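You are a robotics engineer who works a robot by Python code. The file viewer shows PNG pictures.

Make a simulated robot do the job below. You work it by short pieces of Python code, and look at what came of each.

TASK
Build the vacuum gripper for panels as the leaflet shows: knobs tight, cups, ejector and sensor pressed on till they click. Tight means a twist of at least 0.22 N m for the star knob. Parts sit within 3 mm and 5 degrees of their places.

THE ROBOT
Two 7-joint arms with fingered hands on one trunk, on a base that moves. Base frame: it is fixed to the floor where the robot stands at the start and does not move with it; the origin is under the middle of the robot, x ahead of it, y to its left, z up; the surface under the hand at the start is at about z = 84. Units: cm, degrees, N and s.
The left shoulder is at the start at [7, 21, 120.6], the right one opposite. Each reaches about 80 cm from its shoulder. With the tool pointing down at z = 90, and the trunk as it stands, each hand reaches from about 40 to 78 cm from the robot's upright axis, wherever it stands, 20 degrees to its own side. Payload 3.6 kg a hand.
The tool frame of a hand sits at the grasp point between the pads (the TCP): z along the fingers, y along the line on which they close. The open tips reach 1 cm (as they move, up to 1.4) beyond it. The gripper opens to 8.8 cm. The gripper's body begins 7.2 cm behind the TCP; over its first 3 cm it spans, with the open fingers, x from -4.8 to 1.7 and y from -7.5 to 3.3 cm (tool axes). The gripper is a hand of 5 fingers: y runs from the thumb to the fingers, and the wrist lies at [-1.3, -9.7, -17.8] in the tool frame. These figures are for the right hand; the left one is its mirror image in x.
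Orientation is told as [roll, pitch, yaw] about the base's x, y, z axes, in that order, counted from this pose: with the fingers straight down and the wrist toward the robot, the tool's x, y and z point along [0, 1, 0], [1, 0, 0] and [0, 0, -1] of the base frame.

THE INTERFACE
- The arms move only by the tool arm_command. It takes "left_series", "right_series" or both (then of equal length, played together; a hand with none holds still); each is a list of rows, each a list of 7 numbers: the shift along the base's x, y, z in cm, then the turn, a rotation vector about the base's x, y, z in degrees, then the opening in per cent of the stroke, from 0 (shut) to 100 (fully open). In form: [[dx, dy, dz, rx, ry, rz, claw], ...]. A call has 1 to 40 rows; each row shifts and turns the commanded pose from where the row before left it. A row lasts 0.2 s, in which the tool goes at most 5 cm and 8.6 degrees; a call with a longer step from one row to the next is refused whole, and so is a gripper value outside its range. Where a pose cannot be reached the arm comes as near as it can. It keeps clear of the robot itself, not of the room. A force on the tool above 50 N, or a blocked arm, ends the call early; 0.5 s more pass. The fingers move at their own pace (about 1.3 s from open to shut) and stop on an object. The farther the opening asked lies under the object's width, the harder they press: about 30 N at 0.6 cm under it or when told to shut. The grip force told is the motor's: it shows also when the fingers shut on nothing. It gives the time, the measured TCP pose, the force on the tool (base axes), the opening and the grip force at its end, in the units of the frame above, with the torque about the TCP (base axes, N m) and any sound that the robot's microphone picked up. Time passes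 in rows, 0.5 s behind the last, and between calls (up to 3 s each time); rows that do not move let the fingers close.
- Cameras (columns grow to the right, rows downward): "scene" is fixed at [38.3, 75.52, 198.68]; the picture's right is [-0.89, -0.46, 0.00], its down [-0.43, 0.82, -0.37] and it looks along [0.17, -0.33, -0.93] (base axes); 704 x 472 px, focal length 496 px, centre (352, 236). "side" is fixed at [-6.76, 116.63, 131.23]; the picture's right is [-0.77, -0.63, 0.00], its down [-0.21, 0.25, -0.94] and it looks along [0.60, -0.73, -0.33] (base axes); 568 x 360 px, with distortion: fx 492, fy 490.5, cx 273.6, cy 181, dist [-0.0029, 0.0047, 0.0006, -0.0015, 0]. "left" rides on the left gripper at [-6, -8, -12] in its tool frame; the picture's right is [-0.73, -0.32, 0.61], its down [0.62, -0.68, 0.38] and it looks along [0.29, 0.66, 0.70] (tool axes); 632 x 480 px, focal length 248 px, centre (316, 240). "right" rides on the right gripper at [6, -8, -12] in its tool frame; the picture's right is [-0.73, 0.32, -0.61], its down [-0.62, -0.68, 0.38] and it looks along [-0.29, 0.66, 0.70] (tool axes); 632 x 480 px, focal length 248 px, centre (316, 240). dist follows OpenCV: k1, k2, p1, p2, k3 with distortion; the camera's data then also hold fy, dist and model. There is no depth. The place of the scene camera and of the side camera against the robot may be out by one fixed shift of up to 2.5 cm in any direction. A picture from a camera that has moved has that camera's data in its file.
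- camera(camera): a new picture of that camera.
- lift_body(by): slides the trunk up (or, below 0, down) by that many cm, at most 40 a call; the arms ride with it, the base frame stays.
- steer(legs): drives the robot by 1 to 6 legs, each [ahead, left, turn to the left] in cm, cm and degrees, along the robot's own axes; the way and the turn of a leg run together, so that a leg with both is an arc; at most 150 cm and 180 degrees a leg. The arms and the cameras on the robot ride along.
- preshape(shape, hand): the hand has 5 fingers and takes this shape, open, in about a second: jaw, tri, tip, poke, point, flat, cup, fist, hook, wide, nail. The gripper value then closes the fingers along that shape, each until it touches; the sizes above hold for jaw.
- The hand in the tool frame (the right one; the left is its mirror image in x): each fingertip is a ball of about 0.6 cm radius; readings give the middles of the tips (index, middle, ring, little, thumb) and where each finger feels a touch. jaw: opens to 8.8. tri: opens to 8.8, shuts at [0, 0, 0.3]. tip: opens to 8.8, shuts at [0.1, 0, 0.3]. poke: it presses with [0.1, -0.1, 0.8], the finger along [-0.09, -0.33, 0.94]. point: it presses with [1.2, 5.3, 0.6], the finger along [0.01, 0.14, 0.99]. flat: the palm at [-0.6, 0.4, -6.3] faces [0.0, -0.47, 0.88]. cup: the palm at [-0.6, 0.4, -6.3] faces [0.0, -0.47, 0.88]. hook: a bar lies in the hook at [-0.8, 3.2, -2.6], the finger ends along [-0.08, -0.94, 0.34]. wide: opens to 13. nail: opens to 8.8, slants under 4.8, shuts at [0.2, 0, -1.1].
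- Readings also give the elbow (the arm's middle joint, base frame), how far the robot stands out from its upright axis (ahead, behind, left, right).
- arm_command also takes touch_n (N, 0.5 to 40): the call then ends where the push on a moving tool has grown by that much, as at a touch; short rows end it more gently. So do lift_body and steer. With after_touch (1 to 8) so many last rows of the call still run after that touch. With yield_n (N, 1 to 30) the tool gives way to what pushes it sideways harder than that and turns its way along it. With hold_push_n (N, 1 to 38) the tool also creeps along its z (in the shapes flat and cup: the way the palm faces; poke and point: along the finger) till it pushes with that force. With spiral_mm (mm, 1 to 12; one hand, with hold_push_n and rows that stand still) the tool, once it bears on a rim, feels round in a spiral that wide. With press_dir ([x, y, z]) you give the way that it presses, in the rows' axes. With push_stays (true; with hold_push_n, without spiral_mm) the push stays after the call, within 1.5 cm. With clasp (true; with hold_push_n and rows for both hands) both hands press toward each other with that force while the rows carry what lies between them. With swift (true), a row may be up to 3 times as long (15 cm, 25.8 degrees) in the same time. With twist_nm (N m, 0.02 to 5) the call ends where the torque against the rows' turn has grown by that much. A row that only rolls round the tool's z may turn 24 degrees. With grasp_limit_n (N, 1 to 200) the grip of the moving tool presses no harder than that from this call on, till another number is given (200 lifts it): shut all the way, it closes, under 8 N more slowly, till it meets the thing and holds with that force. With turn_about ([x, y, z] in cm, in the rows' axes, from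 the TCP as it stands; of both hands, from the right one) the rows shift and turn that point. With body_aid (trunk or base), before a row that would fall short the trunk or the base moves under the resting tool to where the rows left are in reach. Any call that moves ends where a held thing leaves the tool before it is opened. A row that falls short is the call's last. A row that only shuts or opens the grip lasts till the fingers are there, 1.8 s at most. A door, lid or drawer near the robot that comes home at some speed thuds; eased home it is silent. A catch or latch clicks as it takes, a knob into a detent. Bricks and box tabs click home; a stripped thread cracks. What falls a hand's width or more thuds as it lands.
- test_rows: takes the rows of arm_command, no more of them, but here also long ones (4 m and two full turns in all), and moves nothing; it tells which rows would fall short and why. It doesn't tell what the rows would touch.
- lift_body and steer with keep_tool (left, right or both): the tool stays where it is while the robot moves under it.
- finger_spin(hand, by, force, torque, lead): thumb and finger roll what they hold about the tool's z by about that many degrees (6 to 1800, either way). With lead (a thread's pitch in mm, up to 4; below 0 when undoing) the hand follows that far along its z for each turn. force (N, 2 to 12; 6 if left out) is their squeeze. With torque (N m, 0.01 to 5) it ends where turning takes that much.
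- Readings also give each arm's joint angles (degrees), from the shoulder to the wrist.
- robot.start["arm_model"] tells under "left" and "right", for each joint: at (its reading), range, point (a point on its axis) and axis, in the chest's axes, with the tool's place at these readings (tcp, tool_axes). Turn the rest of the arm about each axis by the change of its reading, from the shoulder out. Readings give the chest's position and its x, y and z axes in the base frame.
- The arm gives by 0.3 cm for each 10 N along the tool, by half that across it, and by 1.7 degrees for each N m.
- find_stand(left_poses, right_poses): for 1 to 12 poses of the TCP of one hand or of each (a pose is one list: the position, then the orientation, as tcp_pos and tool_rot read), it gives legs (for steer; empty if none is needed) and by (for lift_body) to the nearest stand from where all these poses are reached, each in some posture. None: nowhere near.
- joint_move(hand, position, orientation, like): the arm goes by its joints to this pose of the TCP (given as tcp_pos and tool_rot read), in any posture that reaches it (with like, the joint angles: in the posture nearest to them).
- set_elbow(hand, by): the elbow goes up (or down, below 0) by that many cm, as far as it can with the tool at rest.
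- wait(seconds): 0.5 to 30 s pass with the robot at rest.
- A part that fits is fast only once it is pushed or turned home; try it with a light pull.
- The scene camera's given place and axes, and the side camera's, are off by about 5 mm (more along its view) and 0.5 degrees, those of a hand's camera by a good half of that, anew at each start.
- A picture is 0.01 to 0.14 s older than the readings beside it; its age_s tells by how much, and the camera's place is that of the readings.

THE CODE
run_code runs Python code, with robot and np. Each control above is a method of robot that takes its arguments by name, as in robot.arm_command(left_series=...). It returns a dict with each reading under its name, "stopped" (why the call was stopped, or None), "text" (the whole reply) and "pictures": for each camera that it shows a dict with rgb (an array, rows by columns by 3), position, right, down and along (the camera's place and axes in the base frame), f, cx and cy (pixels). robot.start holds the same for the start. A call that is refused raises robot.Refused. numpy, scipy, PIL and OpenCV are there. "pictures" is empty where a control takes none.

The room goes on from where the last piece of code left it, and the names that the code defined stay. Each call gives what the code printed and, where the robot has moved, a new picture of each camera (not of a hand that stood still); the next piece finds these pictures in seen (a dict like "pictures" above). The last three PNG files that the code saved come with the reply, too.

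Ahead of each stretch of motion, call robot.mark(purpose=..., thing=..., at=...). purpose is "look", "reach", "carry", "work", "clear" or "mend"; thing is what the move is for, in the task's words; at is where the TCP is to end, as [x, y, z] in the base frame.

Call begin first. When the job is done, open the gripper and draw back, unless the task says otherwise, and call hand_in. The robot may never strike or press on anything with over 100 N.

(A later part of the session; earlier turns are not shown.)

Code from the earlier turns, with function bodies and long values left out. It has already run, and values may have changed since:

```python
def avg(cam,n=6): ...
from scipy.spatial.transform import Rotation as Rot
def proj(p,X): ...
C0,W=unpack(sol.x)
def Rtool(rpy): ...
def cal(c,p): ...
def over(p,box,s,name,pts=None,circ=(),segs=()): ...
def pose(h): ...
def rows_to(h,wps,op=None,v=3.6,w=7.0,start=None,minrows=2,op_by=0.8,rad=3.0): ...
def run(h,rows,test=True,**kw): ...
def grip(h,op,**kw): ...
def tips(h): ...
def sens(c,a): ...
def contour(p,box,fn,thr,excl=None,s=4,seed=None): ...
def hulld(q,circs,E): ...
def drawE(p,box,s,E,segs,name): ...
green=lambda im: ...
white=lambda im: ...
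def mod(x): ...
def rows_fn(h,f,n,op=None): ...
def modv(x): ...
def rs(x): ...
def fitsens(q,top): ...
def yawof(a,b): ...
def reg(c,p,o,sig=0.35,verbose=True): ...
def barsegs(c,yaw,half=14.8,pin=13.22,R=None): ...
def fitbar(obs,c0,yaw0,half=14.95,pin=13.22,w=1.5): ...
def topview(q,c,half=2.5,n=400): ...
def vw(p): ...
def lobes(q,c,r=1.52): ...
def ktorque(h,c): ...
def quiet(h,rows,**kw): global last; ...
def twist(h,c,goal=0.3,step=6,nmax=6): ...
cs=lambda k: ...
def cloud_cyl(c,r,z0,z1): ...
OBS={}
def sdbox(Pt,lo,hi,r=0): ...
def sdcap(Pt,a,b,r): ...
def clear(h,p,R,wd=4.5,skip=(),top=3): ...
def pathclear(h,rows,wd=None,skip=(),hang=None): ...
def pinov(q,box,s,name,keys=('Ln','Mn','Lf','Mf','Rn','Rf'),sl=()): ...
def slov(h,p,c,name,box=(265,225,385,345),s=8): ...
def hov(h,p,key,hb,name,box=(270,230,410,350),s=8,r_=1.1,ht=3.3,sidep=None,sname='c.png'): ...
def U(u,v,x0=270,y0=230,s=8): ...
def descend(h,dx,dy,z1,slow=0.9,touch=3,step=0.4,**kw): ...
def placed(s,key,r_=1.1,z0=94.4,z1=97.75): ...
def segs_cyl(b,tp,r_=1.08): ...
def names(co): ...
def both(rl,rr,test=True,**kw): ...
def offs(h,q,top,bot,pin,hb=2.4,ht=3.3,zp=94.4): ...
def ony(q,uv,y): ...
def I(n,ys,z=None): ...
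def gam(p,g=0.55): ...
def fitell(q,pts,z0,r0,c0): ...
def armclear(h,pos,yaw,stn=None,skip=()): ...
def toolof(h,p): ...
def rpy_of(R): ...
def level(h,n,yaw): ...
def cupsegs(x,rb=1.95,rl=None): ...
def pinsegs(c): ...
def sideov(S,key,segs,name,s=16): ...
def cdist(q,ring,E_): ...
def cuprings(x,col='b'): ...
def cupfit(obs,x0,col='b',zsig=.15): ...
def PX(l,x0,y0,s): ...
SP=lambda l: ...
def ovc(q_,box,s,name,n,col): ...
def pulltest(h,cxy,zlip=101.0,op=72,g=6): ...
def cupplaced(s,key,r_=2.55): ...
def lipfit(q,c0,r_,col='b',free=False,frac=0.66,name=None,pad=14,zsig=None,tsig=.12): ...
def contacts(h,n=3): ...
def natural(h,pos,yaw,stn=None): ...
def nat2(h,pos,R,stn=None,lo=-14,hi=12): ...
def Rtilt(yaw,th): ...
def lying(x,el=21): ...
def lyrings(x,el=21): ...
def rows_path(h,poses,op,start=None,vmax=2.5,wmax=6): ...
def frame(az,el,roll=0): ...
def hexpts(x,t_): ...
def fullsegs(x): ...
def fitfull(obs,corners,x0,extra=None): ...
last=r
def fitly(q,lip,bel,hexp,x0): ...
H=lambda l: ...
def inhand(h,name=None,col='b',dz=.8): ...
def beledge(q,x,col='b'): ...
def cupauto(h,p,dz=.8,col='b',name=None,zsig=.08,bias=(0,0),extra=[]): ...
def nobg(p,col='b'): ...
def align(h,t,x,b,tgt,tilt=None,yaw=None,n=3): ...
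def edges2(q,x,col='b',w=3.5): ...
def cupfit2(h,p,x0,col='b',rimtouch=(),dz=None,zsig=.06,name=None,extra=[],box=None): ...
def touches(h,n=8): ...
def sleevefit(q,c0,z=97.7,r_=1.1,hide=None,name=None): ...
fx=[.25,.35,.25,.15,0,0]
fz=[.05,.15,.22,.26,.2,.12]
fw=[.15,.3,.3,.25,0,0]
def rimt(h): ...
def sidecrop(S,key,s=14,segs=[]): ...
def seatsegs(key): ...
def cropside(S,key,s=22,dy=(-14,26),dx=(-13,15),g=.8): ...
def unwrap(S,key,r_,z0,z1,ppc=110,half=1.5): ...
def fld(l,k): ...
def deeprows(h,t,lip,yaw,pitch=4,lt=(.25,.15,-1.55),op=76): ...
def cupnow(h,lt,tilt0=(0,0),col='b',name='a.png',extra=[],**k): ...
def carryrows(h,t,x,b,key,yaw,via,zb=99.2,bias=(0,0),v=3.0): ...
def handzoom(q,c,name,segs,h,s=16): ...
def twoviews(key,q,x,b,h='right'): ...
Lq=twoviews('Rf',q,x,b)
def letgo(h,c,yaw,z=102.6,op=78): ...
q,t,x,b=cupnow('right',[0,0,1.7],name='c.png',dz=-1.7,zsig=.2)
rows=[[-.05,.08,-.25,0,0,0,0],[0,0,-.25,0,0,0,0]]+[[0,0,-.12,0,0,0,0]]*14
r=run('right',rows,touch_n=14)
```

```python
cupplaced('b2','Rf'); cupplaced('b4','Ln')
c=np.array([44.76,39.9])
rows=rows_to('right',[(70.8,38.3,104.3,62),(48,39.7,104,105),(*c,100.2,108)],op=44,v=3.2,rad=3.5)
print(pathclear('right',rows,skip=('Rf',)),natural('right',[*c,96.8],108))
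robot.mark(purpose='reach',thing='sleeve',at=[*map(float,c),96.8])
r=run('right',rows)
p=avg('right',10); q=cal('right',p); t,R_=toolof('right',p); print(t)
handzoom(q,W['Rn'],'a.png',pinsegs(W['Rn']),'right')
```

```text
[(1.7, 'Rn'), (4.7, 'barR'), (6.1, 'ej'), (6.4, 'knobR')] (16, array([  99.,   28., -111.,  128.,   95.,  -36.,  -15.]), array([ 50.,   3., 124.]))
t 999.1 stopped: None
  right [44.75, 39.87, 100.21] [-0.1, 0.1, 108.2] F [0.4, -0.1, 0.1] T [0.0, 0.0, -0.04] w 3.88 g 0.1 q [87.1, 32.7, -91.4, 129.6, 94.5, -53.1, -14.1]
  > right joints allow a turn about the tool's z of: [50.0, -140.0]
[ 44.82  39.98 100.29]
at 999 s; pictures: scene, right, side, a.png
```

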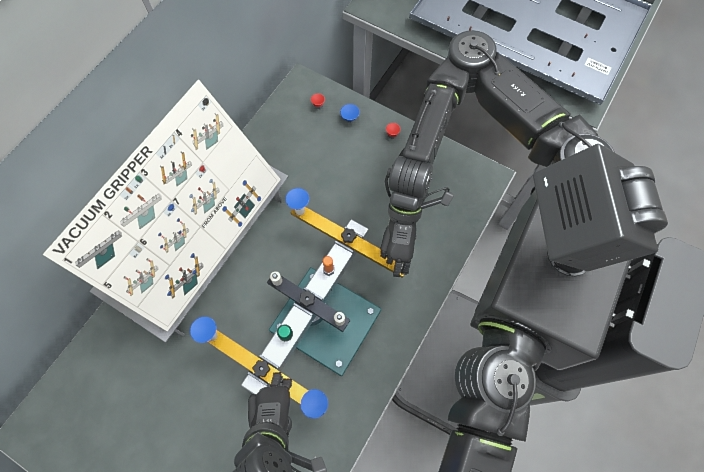

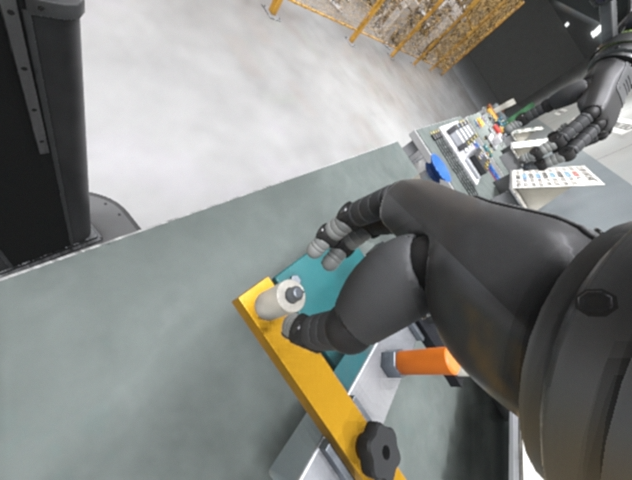

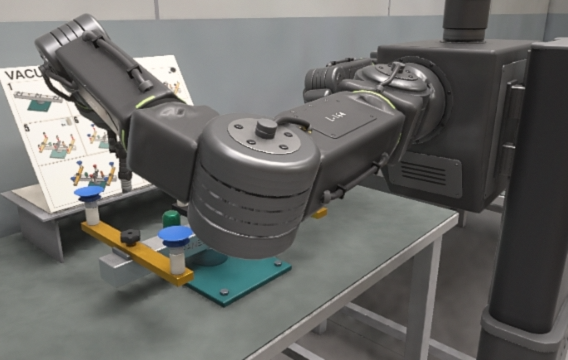

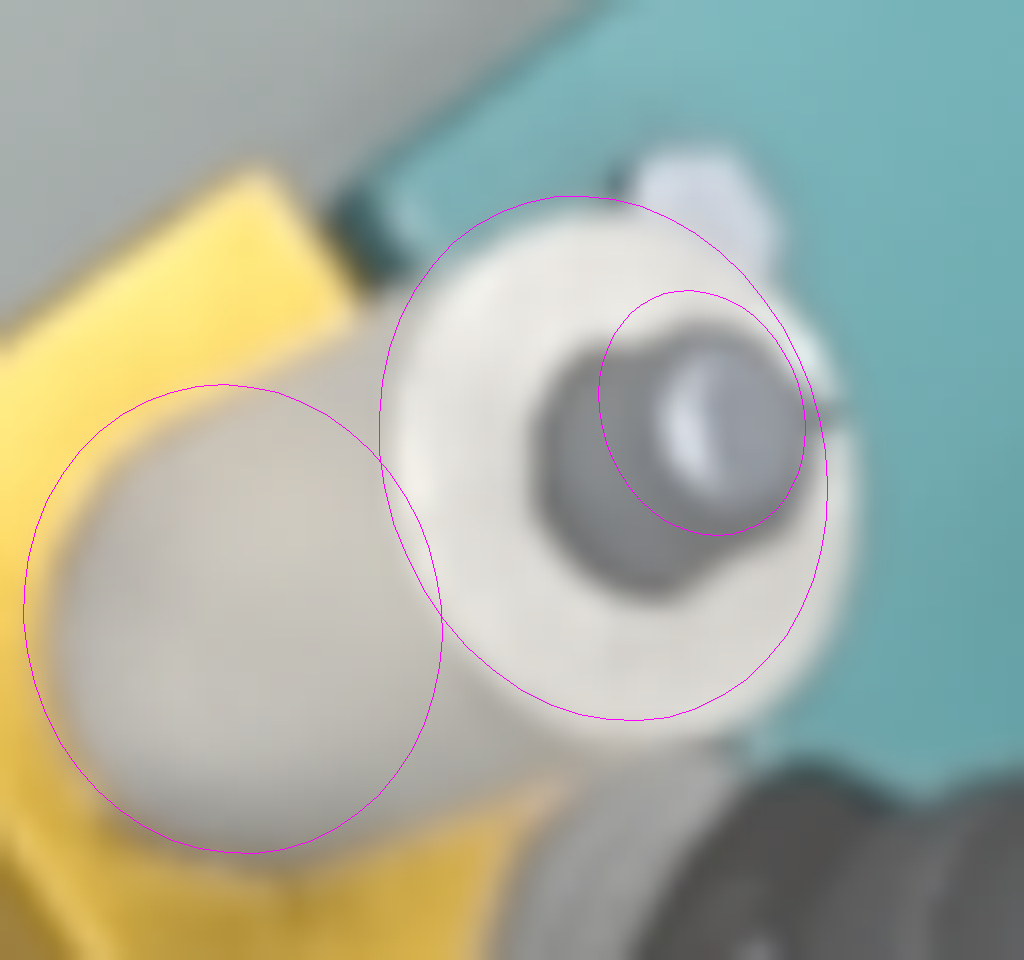

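```python
r=run('right',[[.08,-.03,-.4,0,0,0,44],[0,0,-.8,0,0,0,44],[0,0,-.9,0,0,0,44],[0,0,-.8,0,0,0,44],[0,0,-.5,0,0,0,44]],touch_n=4)
robot.mark(purpose='work',thing='sleeve',at=[44.8,39.9,96.7])
r=grip('right',0,grasp_limit_n=12); tips('right')
def mf(r,h='right'): print('   ',[l for l in r['text'].split('\n') if h+'_mean' in l])
Z=[0,0,0,0,0,0,0]
r=run('right',[[0,0,.1,0,0,0,0]]*3+[Z]*3,test=False); mf(r)
def leftzoom(key,name,s=20):
    Lq=cal('left',avg('left',16)); u=np.ravel(proj(Lq,np.r_[W[key][:2],97])).astype(int)
    over(gam(Lq,.7),(u[0]-24,u[1]-24,u[0]+24,u[1]+24),s,name,segs=pinsegs(W[key])[:2]); return Lq
leftzoom('Rn','a.png')
r=run('right',[[0,0,-.1,0,0,0,0]]*6+[Z]*3,test=False); mf(r); tips('right')
leftzoom('Rn','b.png')
```

```text
t 1001.0 stopped: None
  right [44.75, 39.73, 96.76] [0.0, 0.1, 108.2] F [0.8, 0.3, 0.1] T [-0.01, 0.03, -0.02] w 3.88 g 0.1 q [83.2, 32.7, -94.6, 128.6, 89.3, -51.1, -15.2]
  > right joints allow a turn about the tool's z of: [60.0, -170.0]
t 1003.1 stopped: None
  right [44.74, 39.75, 96.76] [-0.1, 0.1, 108.2] F [-0.6, -0.1, 0.4] T [0.02, 0.01, 0.02] w 1.41 g 8.5 q [83.2, 32.7, -94.6, 128.7, 89.3, -51.1, -15.2]
  > right joints allow a turn about the tool's z of: [60.0, -170.0]
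  tips [[0.76, 1.19, 0.28], [-0.73, 1.11, 0.4], [-2.04, -0.59, -5.2], [-2.88, -0.59, -5.77], [0.04, -1.59, 0.31]] [('right_touch', [[0.61, 0.81, 0.33], [-0.57, 0.76, 0.41], None, None, [0.06, -1.24, 0.21]])]
t 1004.4 stopped: None
  right [44.83, 39.8, 97.1] [-0.1, 0.1, 108.2] F [-0.7, 1.8, -0.4] T [0.01, -0.03, 0.01] w 1.36 g 8.3 q [83.4, 32.8, -94.3, 128.8, 89.7, -51.3, -15.2]
  > right joints allow a turn about the tool's z of: [50.0, -170.0]
    ['right_mean force: [-0.16, 1.51, -0.79]']
t 1006.3 stopped: None
  right [44.79, 39.79, 96.62] [-0.1, 0.0, 108.2] F [-0.2, 0.9, 3.9] T [0.01, 0.04, 0.02] w 1.37 g 11.7 q [82.9, 32.8, -94.6, 128.6, 89.1, -51.1, -15.4]
  > right joints allow a turn about the tool's z of: [60.0, -170.0]
    ['right_mean force: [-0.22, 1.18, 4.47]']
  tips [[0.63, 1.12, 0.38], [-0.83, 1.08, 0.3], [-2.05, -0.41, -5.43], [-3.09, -0.3, -5.89], [-0.01, -1.52, 0.21]] [('right_touch', [[0.56, 0.8, 0.35], [-0.64, 0.75, 0.26], None, None, [0.16, -1.07, 0.21]])]
at 1006 s; pictures: scene, right, side, a.png, b.png
```

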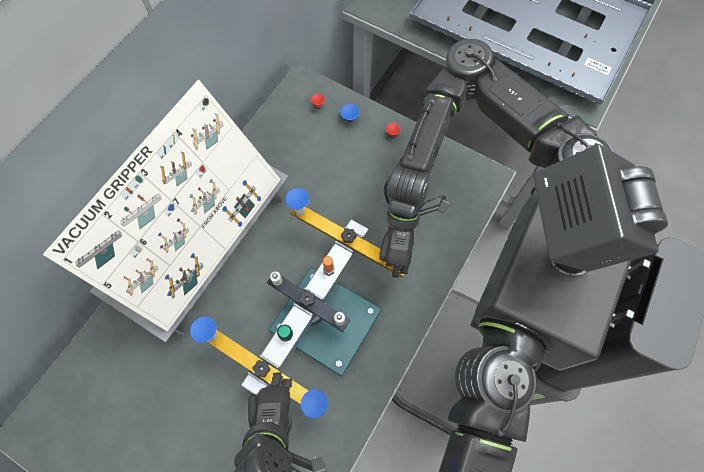

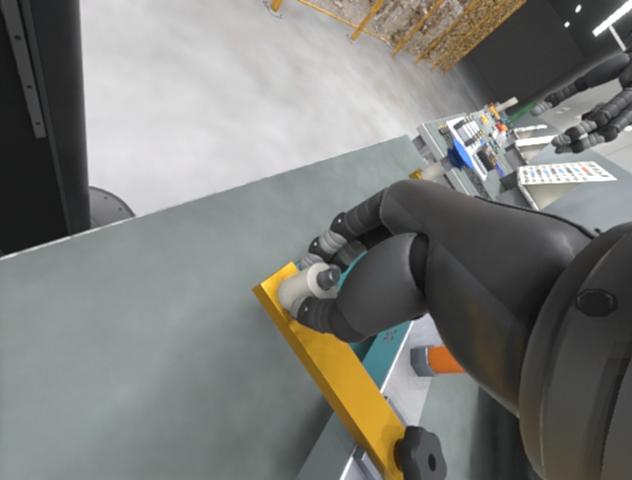

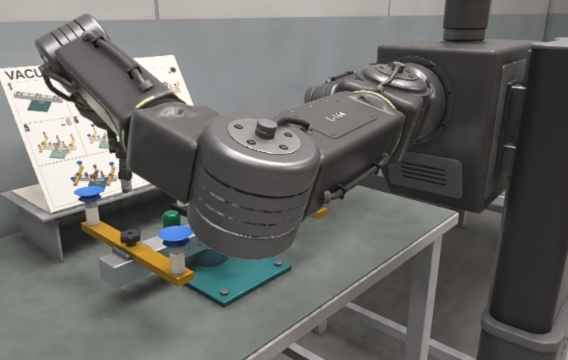

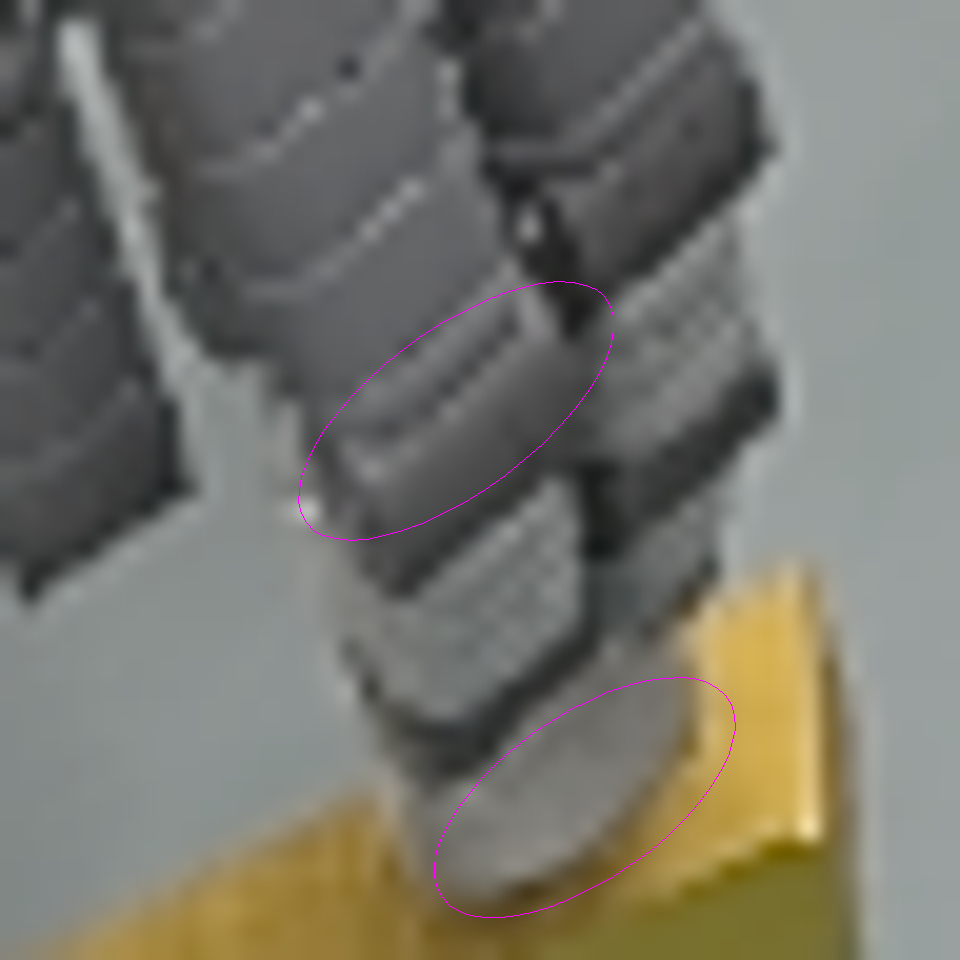

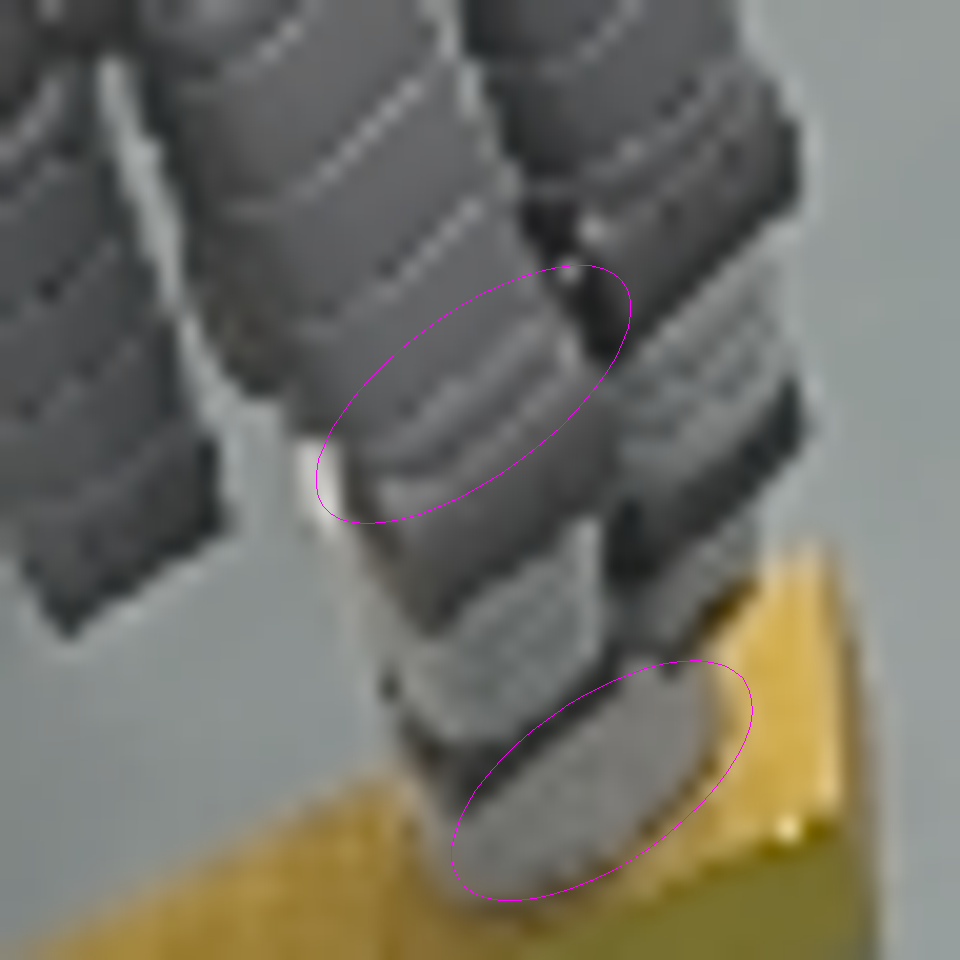

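```python
r=run('right',[[0,0,-.1,0,0,0,0]]*3+[Z]*3,test=False); mf(r); tips('right')
r=run('right',[[0,0,.14,0,0,0,0]]*6+[Z]*3,test=False); mf(r); tips('right')
leftzoom('Rn','b.png')
```

```text
t 1007.6 stopped: None
  right [44.76, 39.87, 96.46] [-0.1, 0.0, 108.2] F [0.2, 1.4, 9.6] T [0.1, 0.01, -0.02] w 1.37 g 12.2 q [82.7, 32.8, -94.7, 128.5, 88.9, -50.9, -15.5]
  > right joints allow a turn about the tool's z of: [60.0, -170.0]
    ['right_mean force: [-0.42, 1.33, 9.48]']
  tips [[0.72, 1.29, 0.27], [-0.83, 1.08, 0.3], [-2.05, -0.41, -5.43], [-3.09, -0.3, -5.89], [-0.14, -1.55, 0.21]] [('right_touch', [[0.59, 0.76, 0.32], [-0.59, 0.64, 0.36], None, None, [0.03, -1.09, 0.17]])]
t 1009.8 stopped: None
  right [44.96, 39.8, 96.98] [-0.1, 0.0, 108.2] F [2.1, 2.7, -0.7] T [0.03, 0.0, -0.03] w 1.44 g 12.6 q [83.2, 32.9, -94.2, 128.9, 89.5, -51.4, -15.2]
  > right joints allow a turn about the tool's z of: [50.0, -170.0]
    ['right_mean force: [0.42, 2.18, -0.64]']
  tips [[0.72, 1.29, 0.27], [-0.75, 1.04, 0.27], [-2.05, -0.41, -5.43], [-3.09, -0.3, -5.89], [-0.06, -1.49, 0.23]] [('right_touch', [[0.63, 0.86, 0.28], [-0.5, 0.86, 0.33], None, None, [0.09, -1.04, 0.23]])]
at 1010 s; pictures: scene, right, side, b.png
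```

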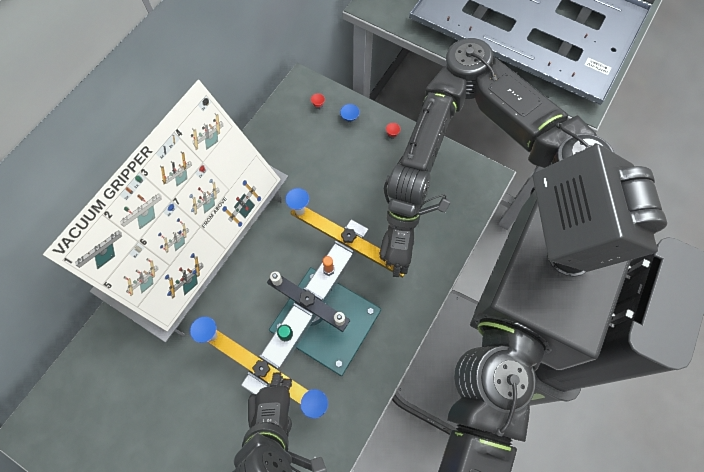

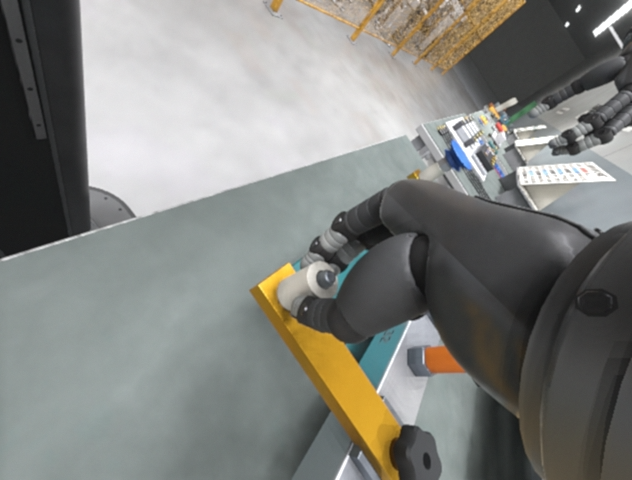

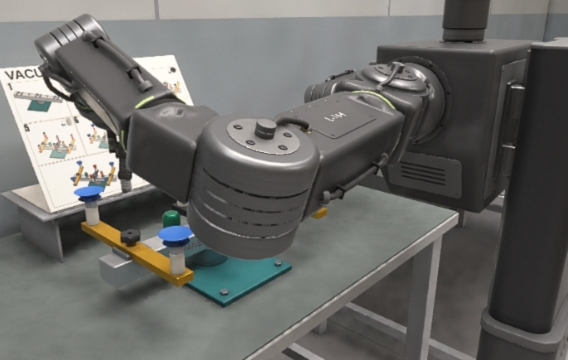

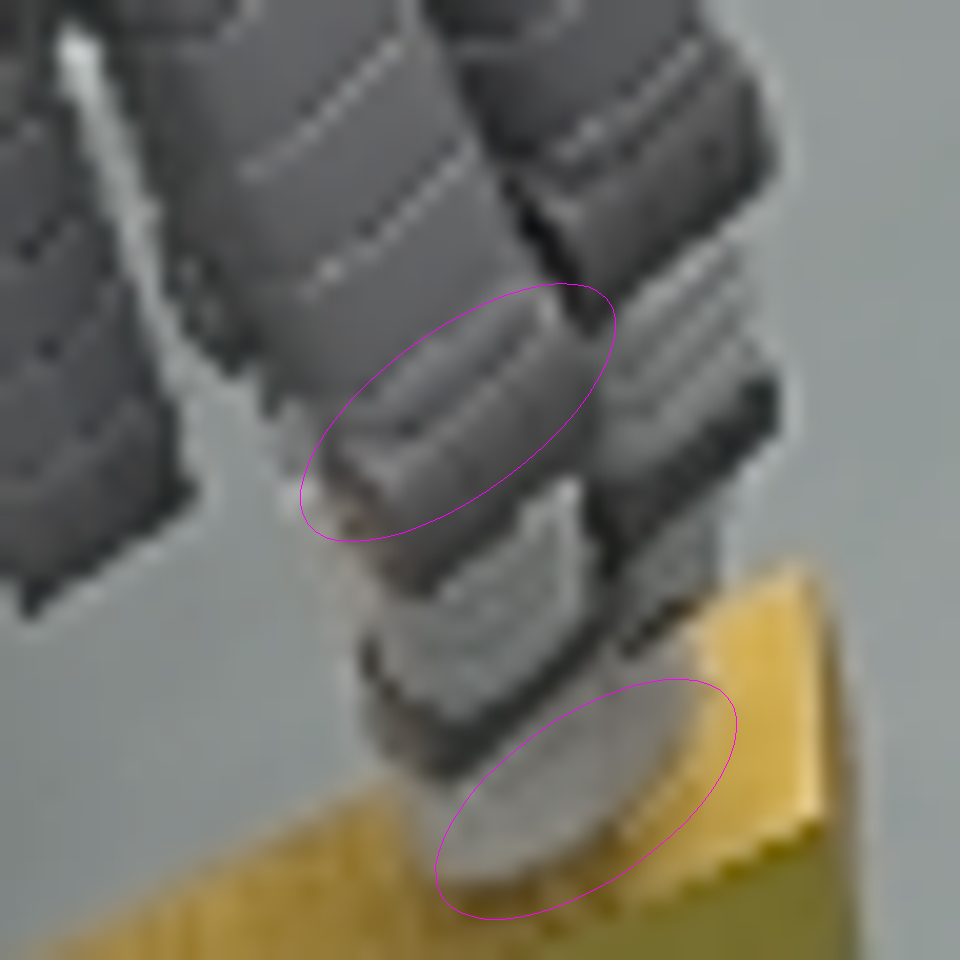

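```python
r=run('right',[[0,0,-.14,0,0,0,0]]*3,test=False)
robot.mark(purpose='reach',thing='blue cup',at=[76.1,3.9,85.6])
r=run('right',[[0,0,0,0,0,0,20],[0,0,0,0,0,0,32],[0,0,0,0,0,0,44]],test=False)
c=np.array([76.15,3.9])
rows=rows_to('right',[(44.85,39.8,101.5,106),(52,29,103,80),(72,7,96,28),(*c,89.6,22)],op=76,v=3.6,w=7,rad=4)
print(len(rows),pathclear('right',rows,skip=('b1','Rn')))
r=run('right',rows)
q,t,x,b=cupnow('right',[0,0,2.45],name='a.png',dz=87.15-pose('right')[0][2],zsig=.02)
leftzoom('Rn','b.png')
```

```text
t 1011.0 stopped: None
  right [44.81, 39.9, 96.71] [-0.1, 0.1, 108.2] F [-0.6, 1.5, 0.9] T [0.04, 0.01, 0.02] w 1.41 g 8.5 q [82.7, 32.7, -94.5, 128.6, 88.9, -51.2, -15.3]
  > right joints allow a turn about the tool's z of: [60.0, -170.0]
t 1013.0 stopped: None
  right [44.82, 39.9, 96.69] [-0.1, 0.1, 108.2] F [-0.2, -0.3, -0.1] T [-0.03, 0.03, 0.01] w 3.79 g 0.1 q [82.7, 32.6, -94.5, 128.5, 88.9, -51.2, -15.3]
  > right joints allow a turn about the tool's z of: [60.0, -170.0]
19 [(2.0, 'barR'), (3.8, 'r1'), (6.4, 'r2'), (7.3, 'knobR')]
t 1017.4 stopped: None
  right [76.16, 3.73, 89.57] [-0.1, 0.0, 22.0] F [-0.3, -0.5, 0.0] T [-0.02, -0.04, 0.0] w 6.79 g 0.0 q [76.8, 57.5, -94.1, 77.9, 86.9, -36.4, -1.4]
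  > right joints allow a turn about the tool's z of: [120.0, -60.0]
  cup: lip in tool [ 0.28 -0.03  2.36] tilt [-2.7  0.9] base [76.26  3.78 83.98] in tool [0.17 0.09 5.51] n 96 0
  t [76.25  3.57 89.49] lip [76.11  3.83 87.12]
at 1017 s; pictures: scene, right, side, a.png, b.png
```

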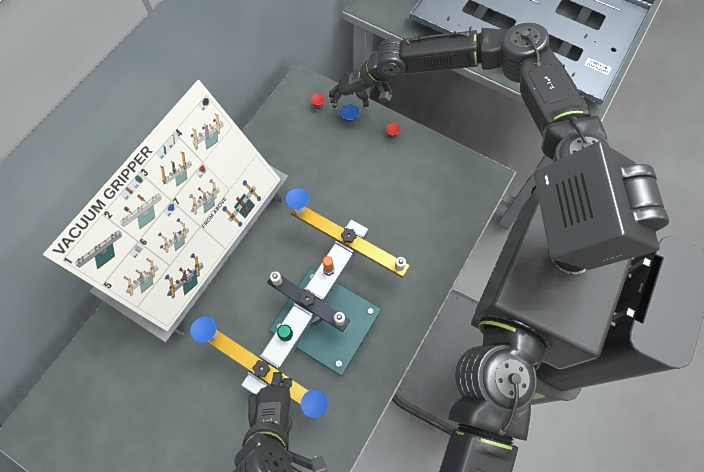

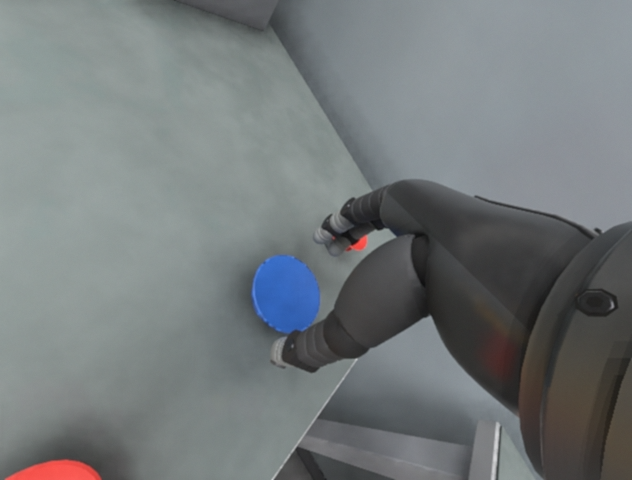

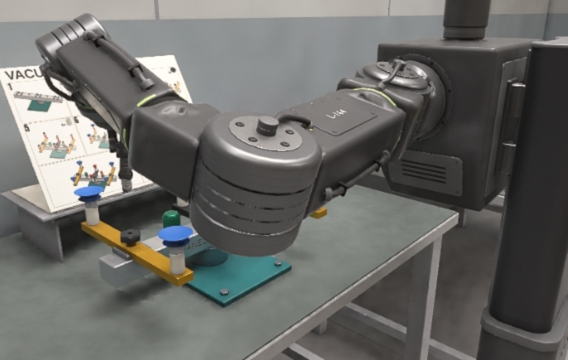

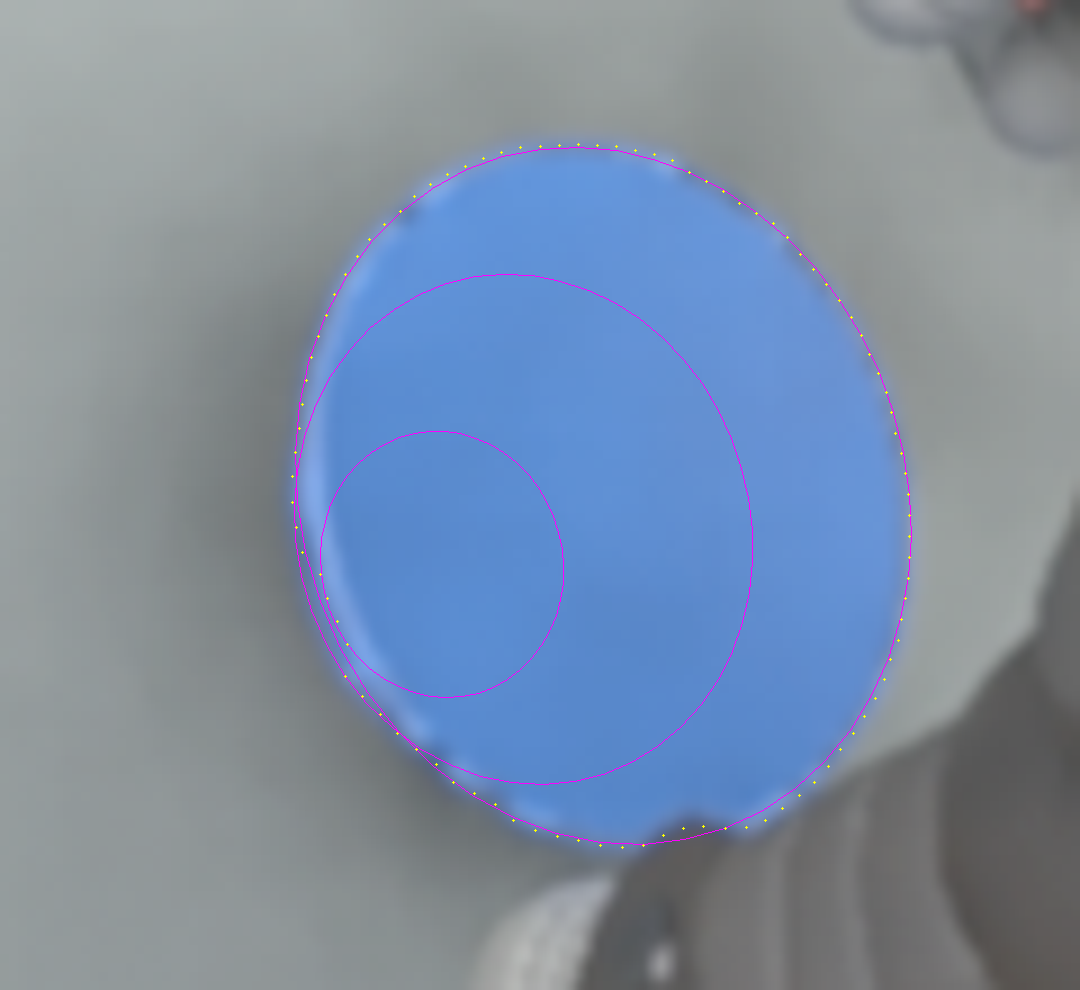

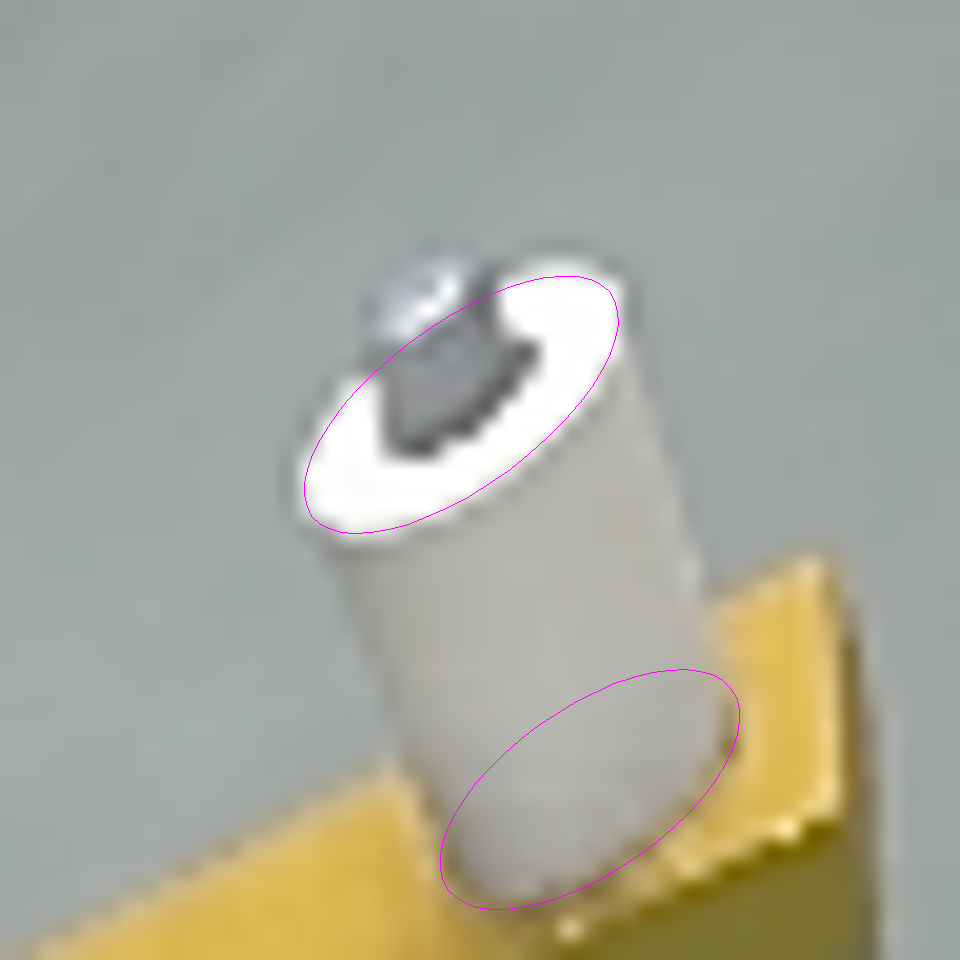

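```python
r=run('right',deeprows('right',t,x[:3]+[0,0,.03],22,lt=(.2,.15,-1.6)),touch_n=4)
assert not r['stopped']
robot.mark(purpose='carry',thing='blue cup',at=[44.8,39.9,100.5])
r=run('right',[Z]*3,test=False,grasp_limit_n=6); tips('right')
r=run('right',[[0,0,.15,0,0,0,0],[0,0,.35,0,0,0,0],[0,0,.5,0,0,0,0],[0,0,.4,0,0,0,0]],test=False); tips('right')
q,t,x,b=cupnow('right',[.3,.1,-1.8],(0,-4))
```

```text
target [75.94  3.55 85.57]
t 1019.7 stopped: None
  right [75.85, 3.71, 85.68] [0.0, 4.2, 21.9] F [0.2, 0.1, 0.5] T [0.0, -0.01, 0.0] w 6.79 g 0.0 q [73.4, 53.6, -94.5, 72.3, 87.8, -37.2, -3.5]
  > right joints allow a turn about the tool's z of: [120.0, -50.0]
t 1022.4 stopped: None
  right [75.86, 3.71, 85.67] [0.0, 4.2, 21.9] F [0.2, -1.1, -0.8] T [-0.02, 0.0, 0.01] w 2.96 g 4.2 q [73.4, 53.6, -94.5, 72.3, 87.8, -37.1, -3.5]
  > right joints allow a turn about the tool's z of: [120.0, -50.0]
  tips [[0.84, 2.21, 0.43], [-0.79, 1.74, 0.34], [-2.16, -0.56, -5.07], [-2.98, -0.84, -5.7], [0.1, -2.29, 0.17]] [('right_touch', [[0.88, 2.63, -1.81], [-0.61, 1.59, 0.11], None, None, [0.06, -2.47, -1.35]])]
t 1023.6 stopped: None
  right [75.78, 3.68, 86.94] [0.0, 4.2, 21.9] F [0.0, -0.2, 0.1] T [0.0, 0.0, -0.02] w 3.05 g 6.6 q [74.7, 54.5, -93.9, 73.7, 87.5, -38.8, -2.9]
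  > right joints allow a turn about the tool's z of: [120.0, -50.0]
  tips [[0.73, 2.17, 0.23], [-0.7, 1.7, 0.31], [-2.11, -0.32, -5.32], [-3.16, -0.48, -5.95], [0.06, -2.32, 0.16]] [('right_touch', [[0.82, 2.66, -1.84], [-0.62, 1.5, 0.06], None, None, [0.08, -2.52, -1.38]])]
  cup: lip in tool [ 0.19 -0.03 -1.68] tilt [-2.5  2.6] base [76.11  3.72 85.46] in tool [-0.    0.27  1.45] n 57 18
  t [75.96  3.66 86.92] lip [75.97  3.87 88.6 ]
at 1024 s; pictures: scene, right, side, a.png
```

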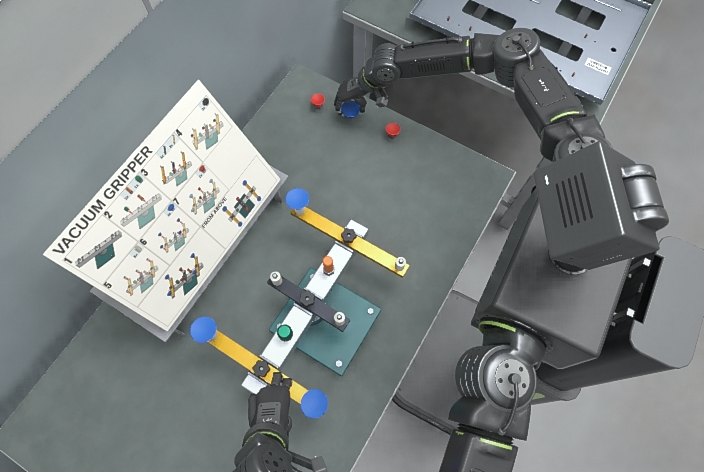

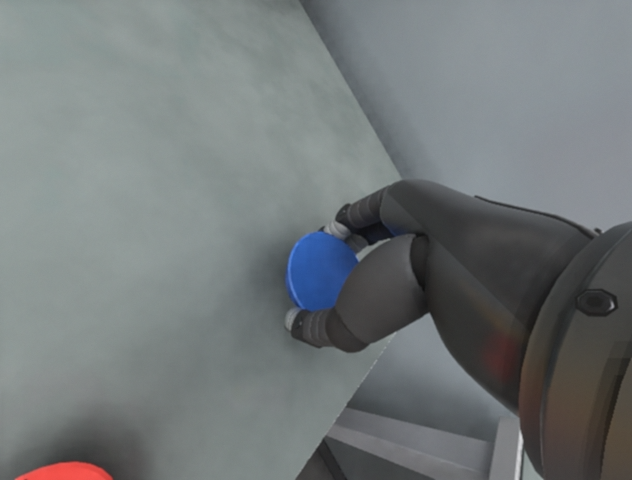

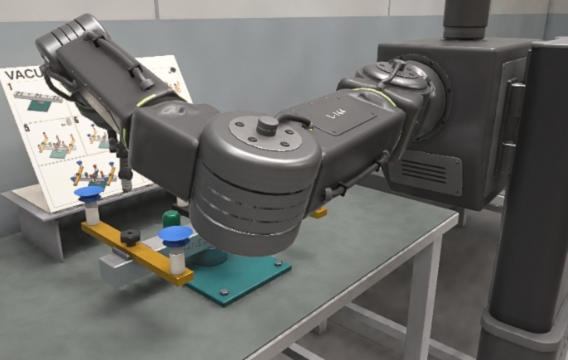

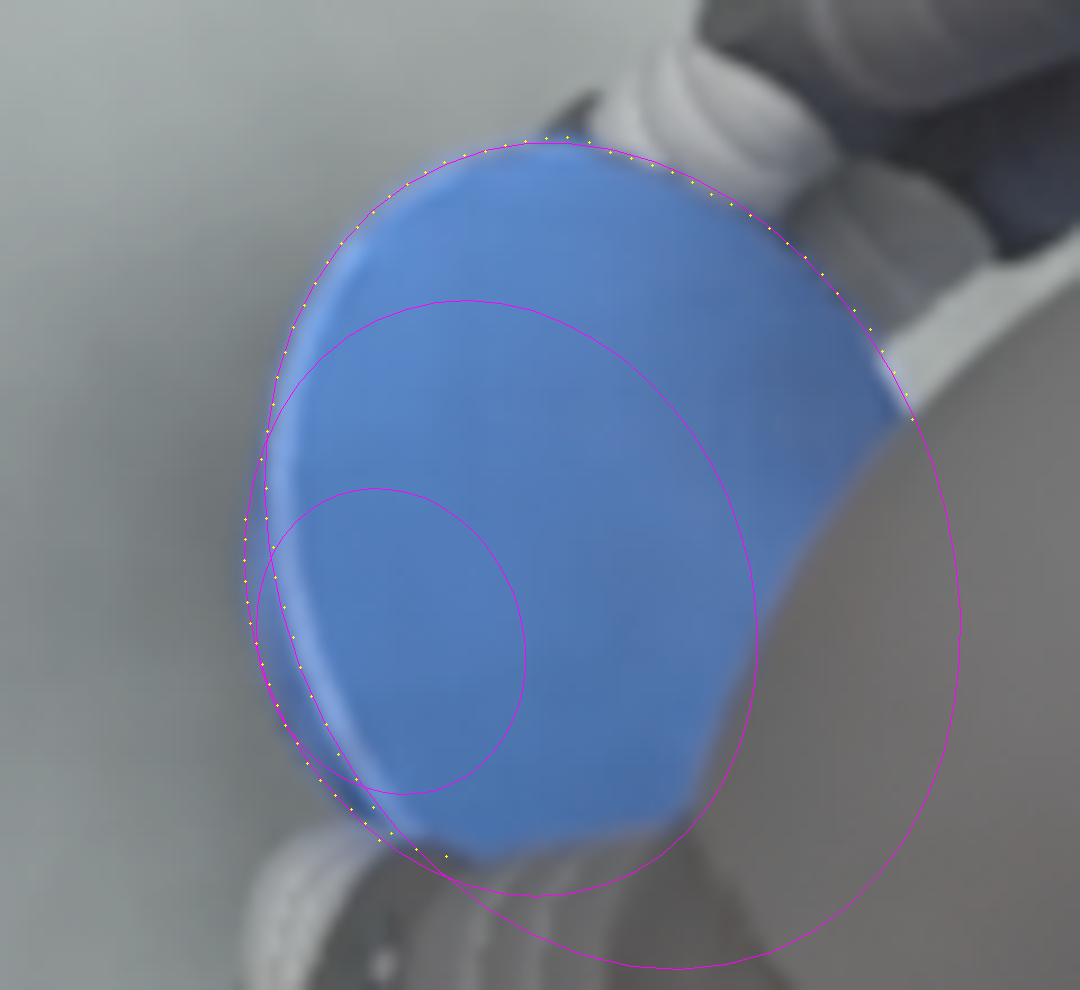

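```python
W['Rn'][:2]=[44.82,39.93]
rows=carryrows('right',t,x,b,'Rn',110,[((73,6.5,96),.1),((52,29,104),.7)],zb=99.1,bias=(-.7,-.4))
print(len(rows),pathclear('right',rows,wd=4.5,hang=(1.5,1.3),skip=('b1',)))
r=run('right',rows); tips('right'); OBS.pop('b1',None)
q,t,x,b=cupnow('right',[.2,0,-1.7],name='c.png')
Lq=twoviews('Rn',q,x,b)
```

```text
e [  3.5   4.8 110. ] tg [ 44.96  39.82 100.56] (19, array([ 102.,   26., -105.,  125.,  107.,  -46.,  -19.]), array([ 51.,   5., 126.]))
23 [(-0.3, 'held-Rn'), (1.9, 'Rn'), (3.9, 'held-barR'), (4.2, 'r1')]
t 1029.0 stopped: None
  right [45.05, 39.72, 100.48] [3.6, 4.5, 109.9] F [-0.4, 0.6, 0.2] T [-0.02, -0.02, -0.01] w 2.98 g 6.0 q [88.3, 29.0, -90.4, 125.5, 99.6, -59.1, -15.4]
  > right joints allow a turn about the tool's z of: [150.0, -100.0]
  tips [[0.68, 2.04, 0.31], [-0.7, 1.7, 0.31], [-2.08, -0.4, -5.52], [-3.16, -0.48, -5.95], [-0.15, -2.21, 0.24]] [('right_touch', [[0.79, 2.56, -1.96], [-0.62, 1.62, 0.01], None, None, [0.07, -2.52, -1.51]])]
  cup: lip in tool [ 0.13  0.03 -1.71] tilt [ 1.4 -0.1] base [44.85 40.1  99.18] in tool [-0.    0.31  1.42] n 57 22
  t [ 45.    39.94 100.62] lip [ 44.93  40.09 102.33]
at 1029 s; pictures: scene, right, side, c.png, a.png, b.png
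```

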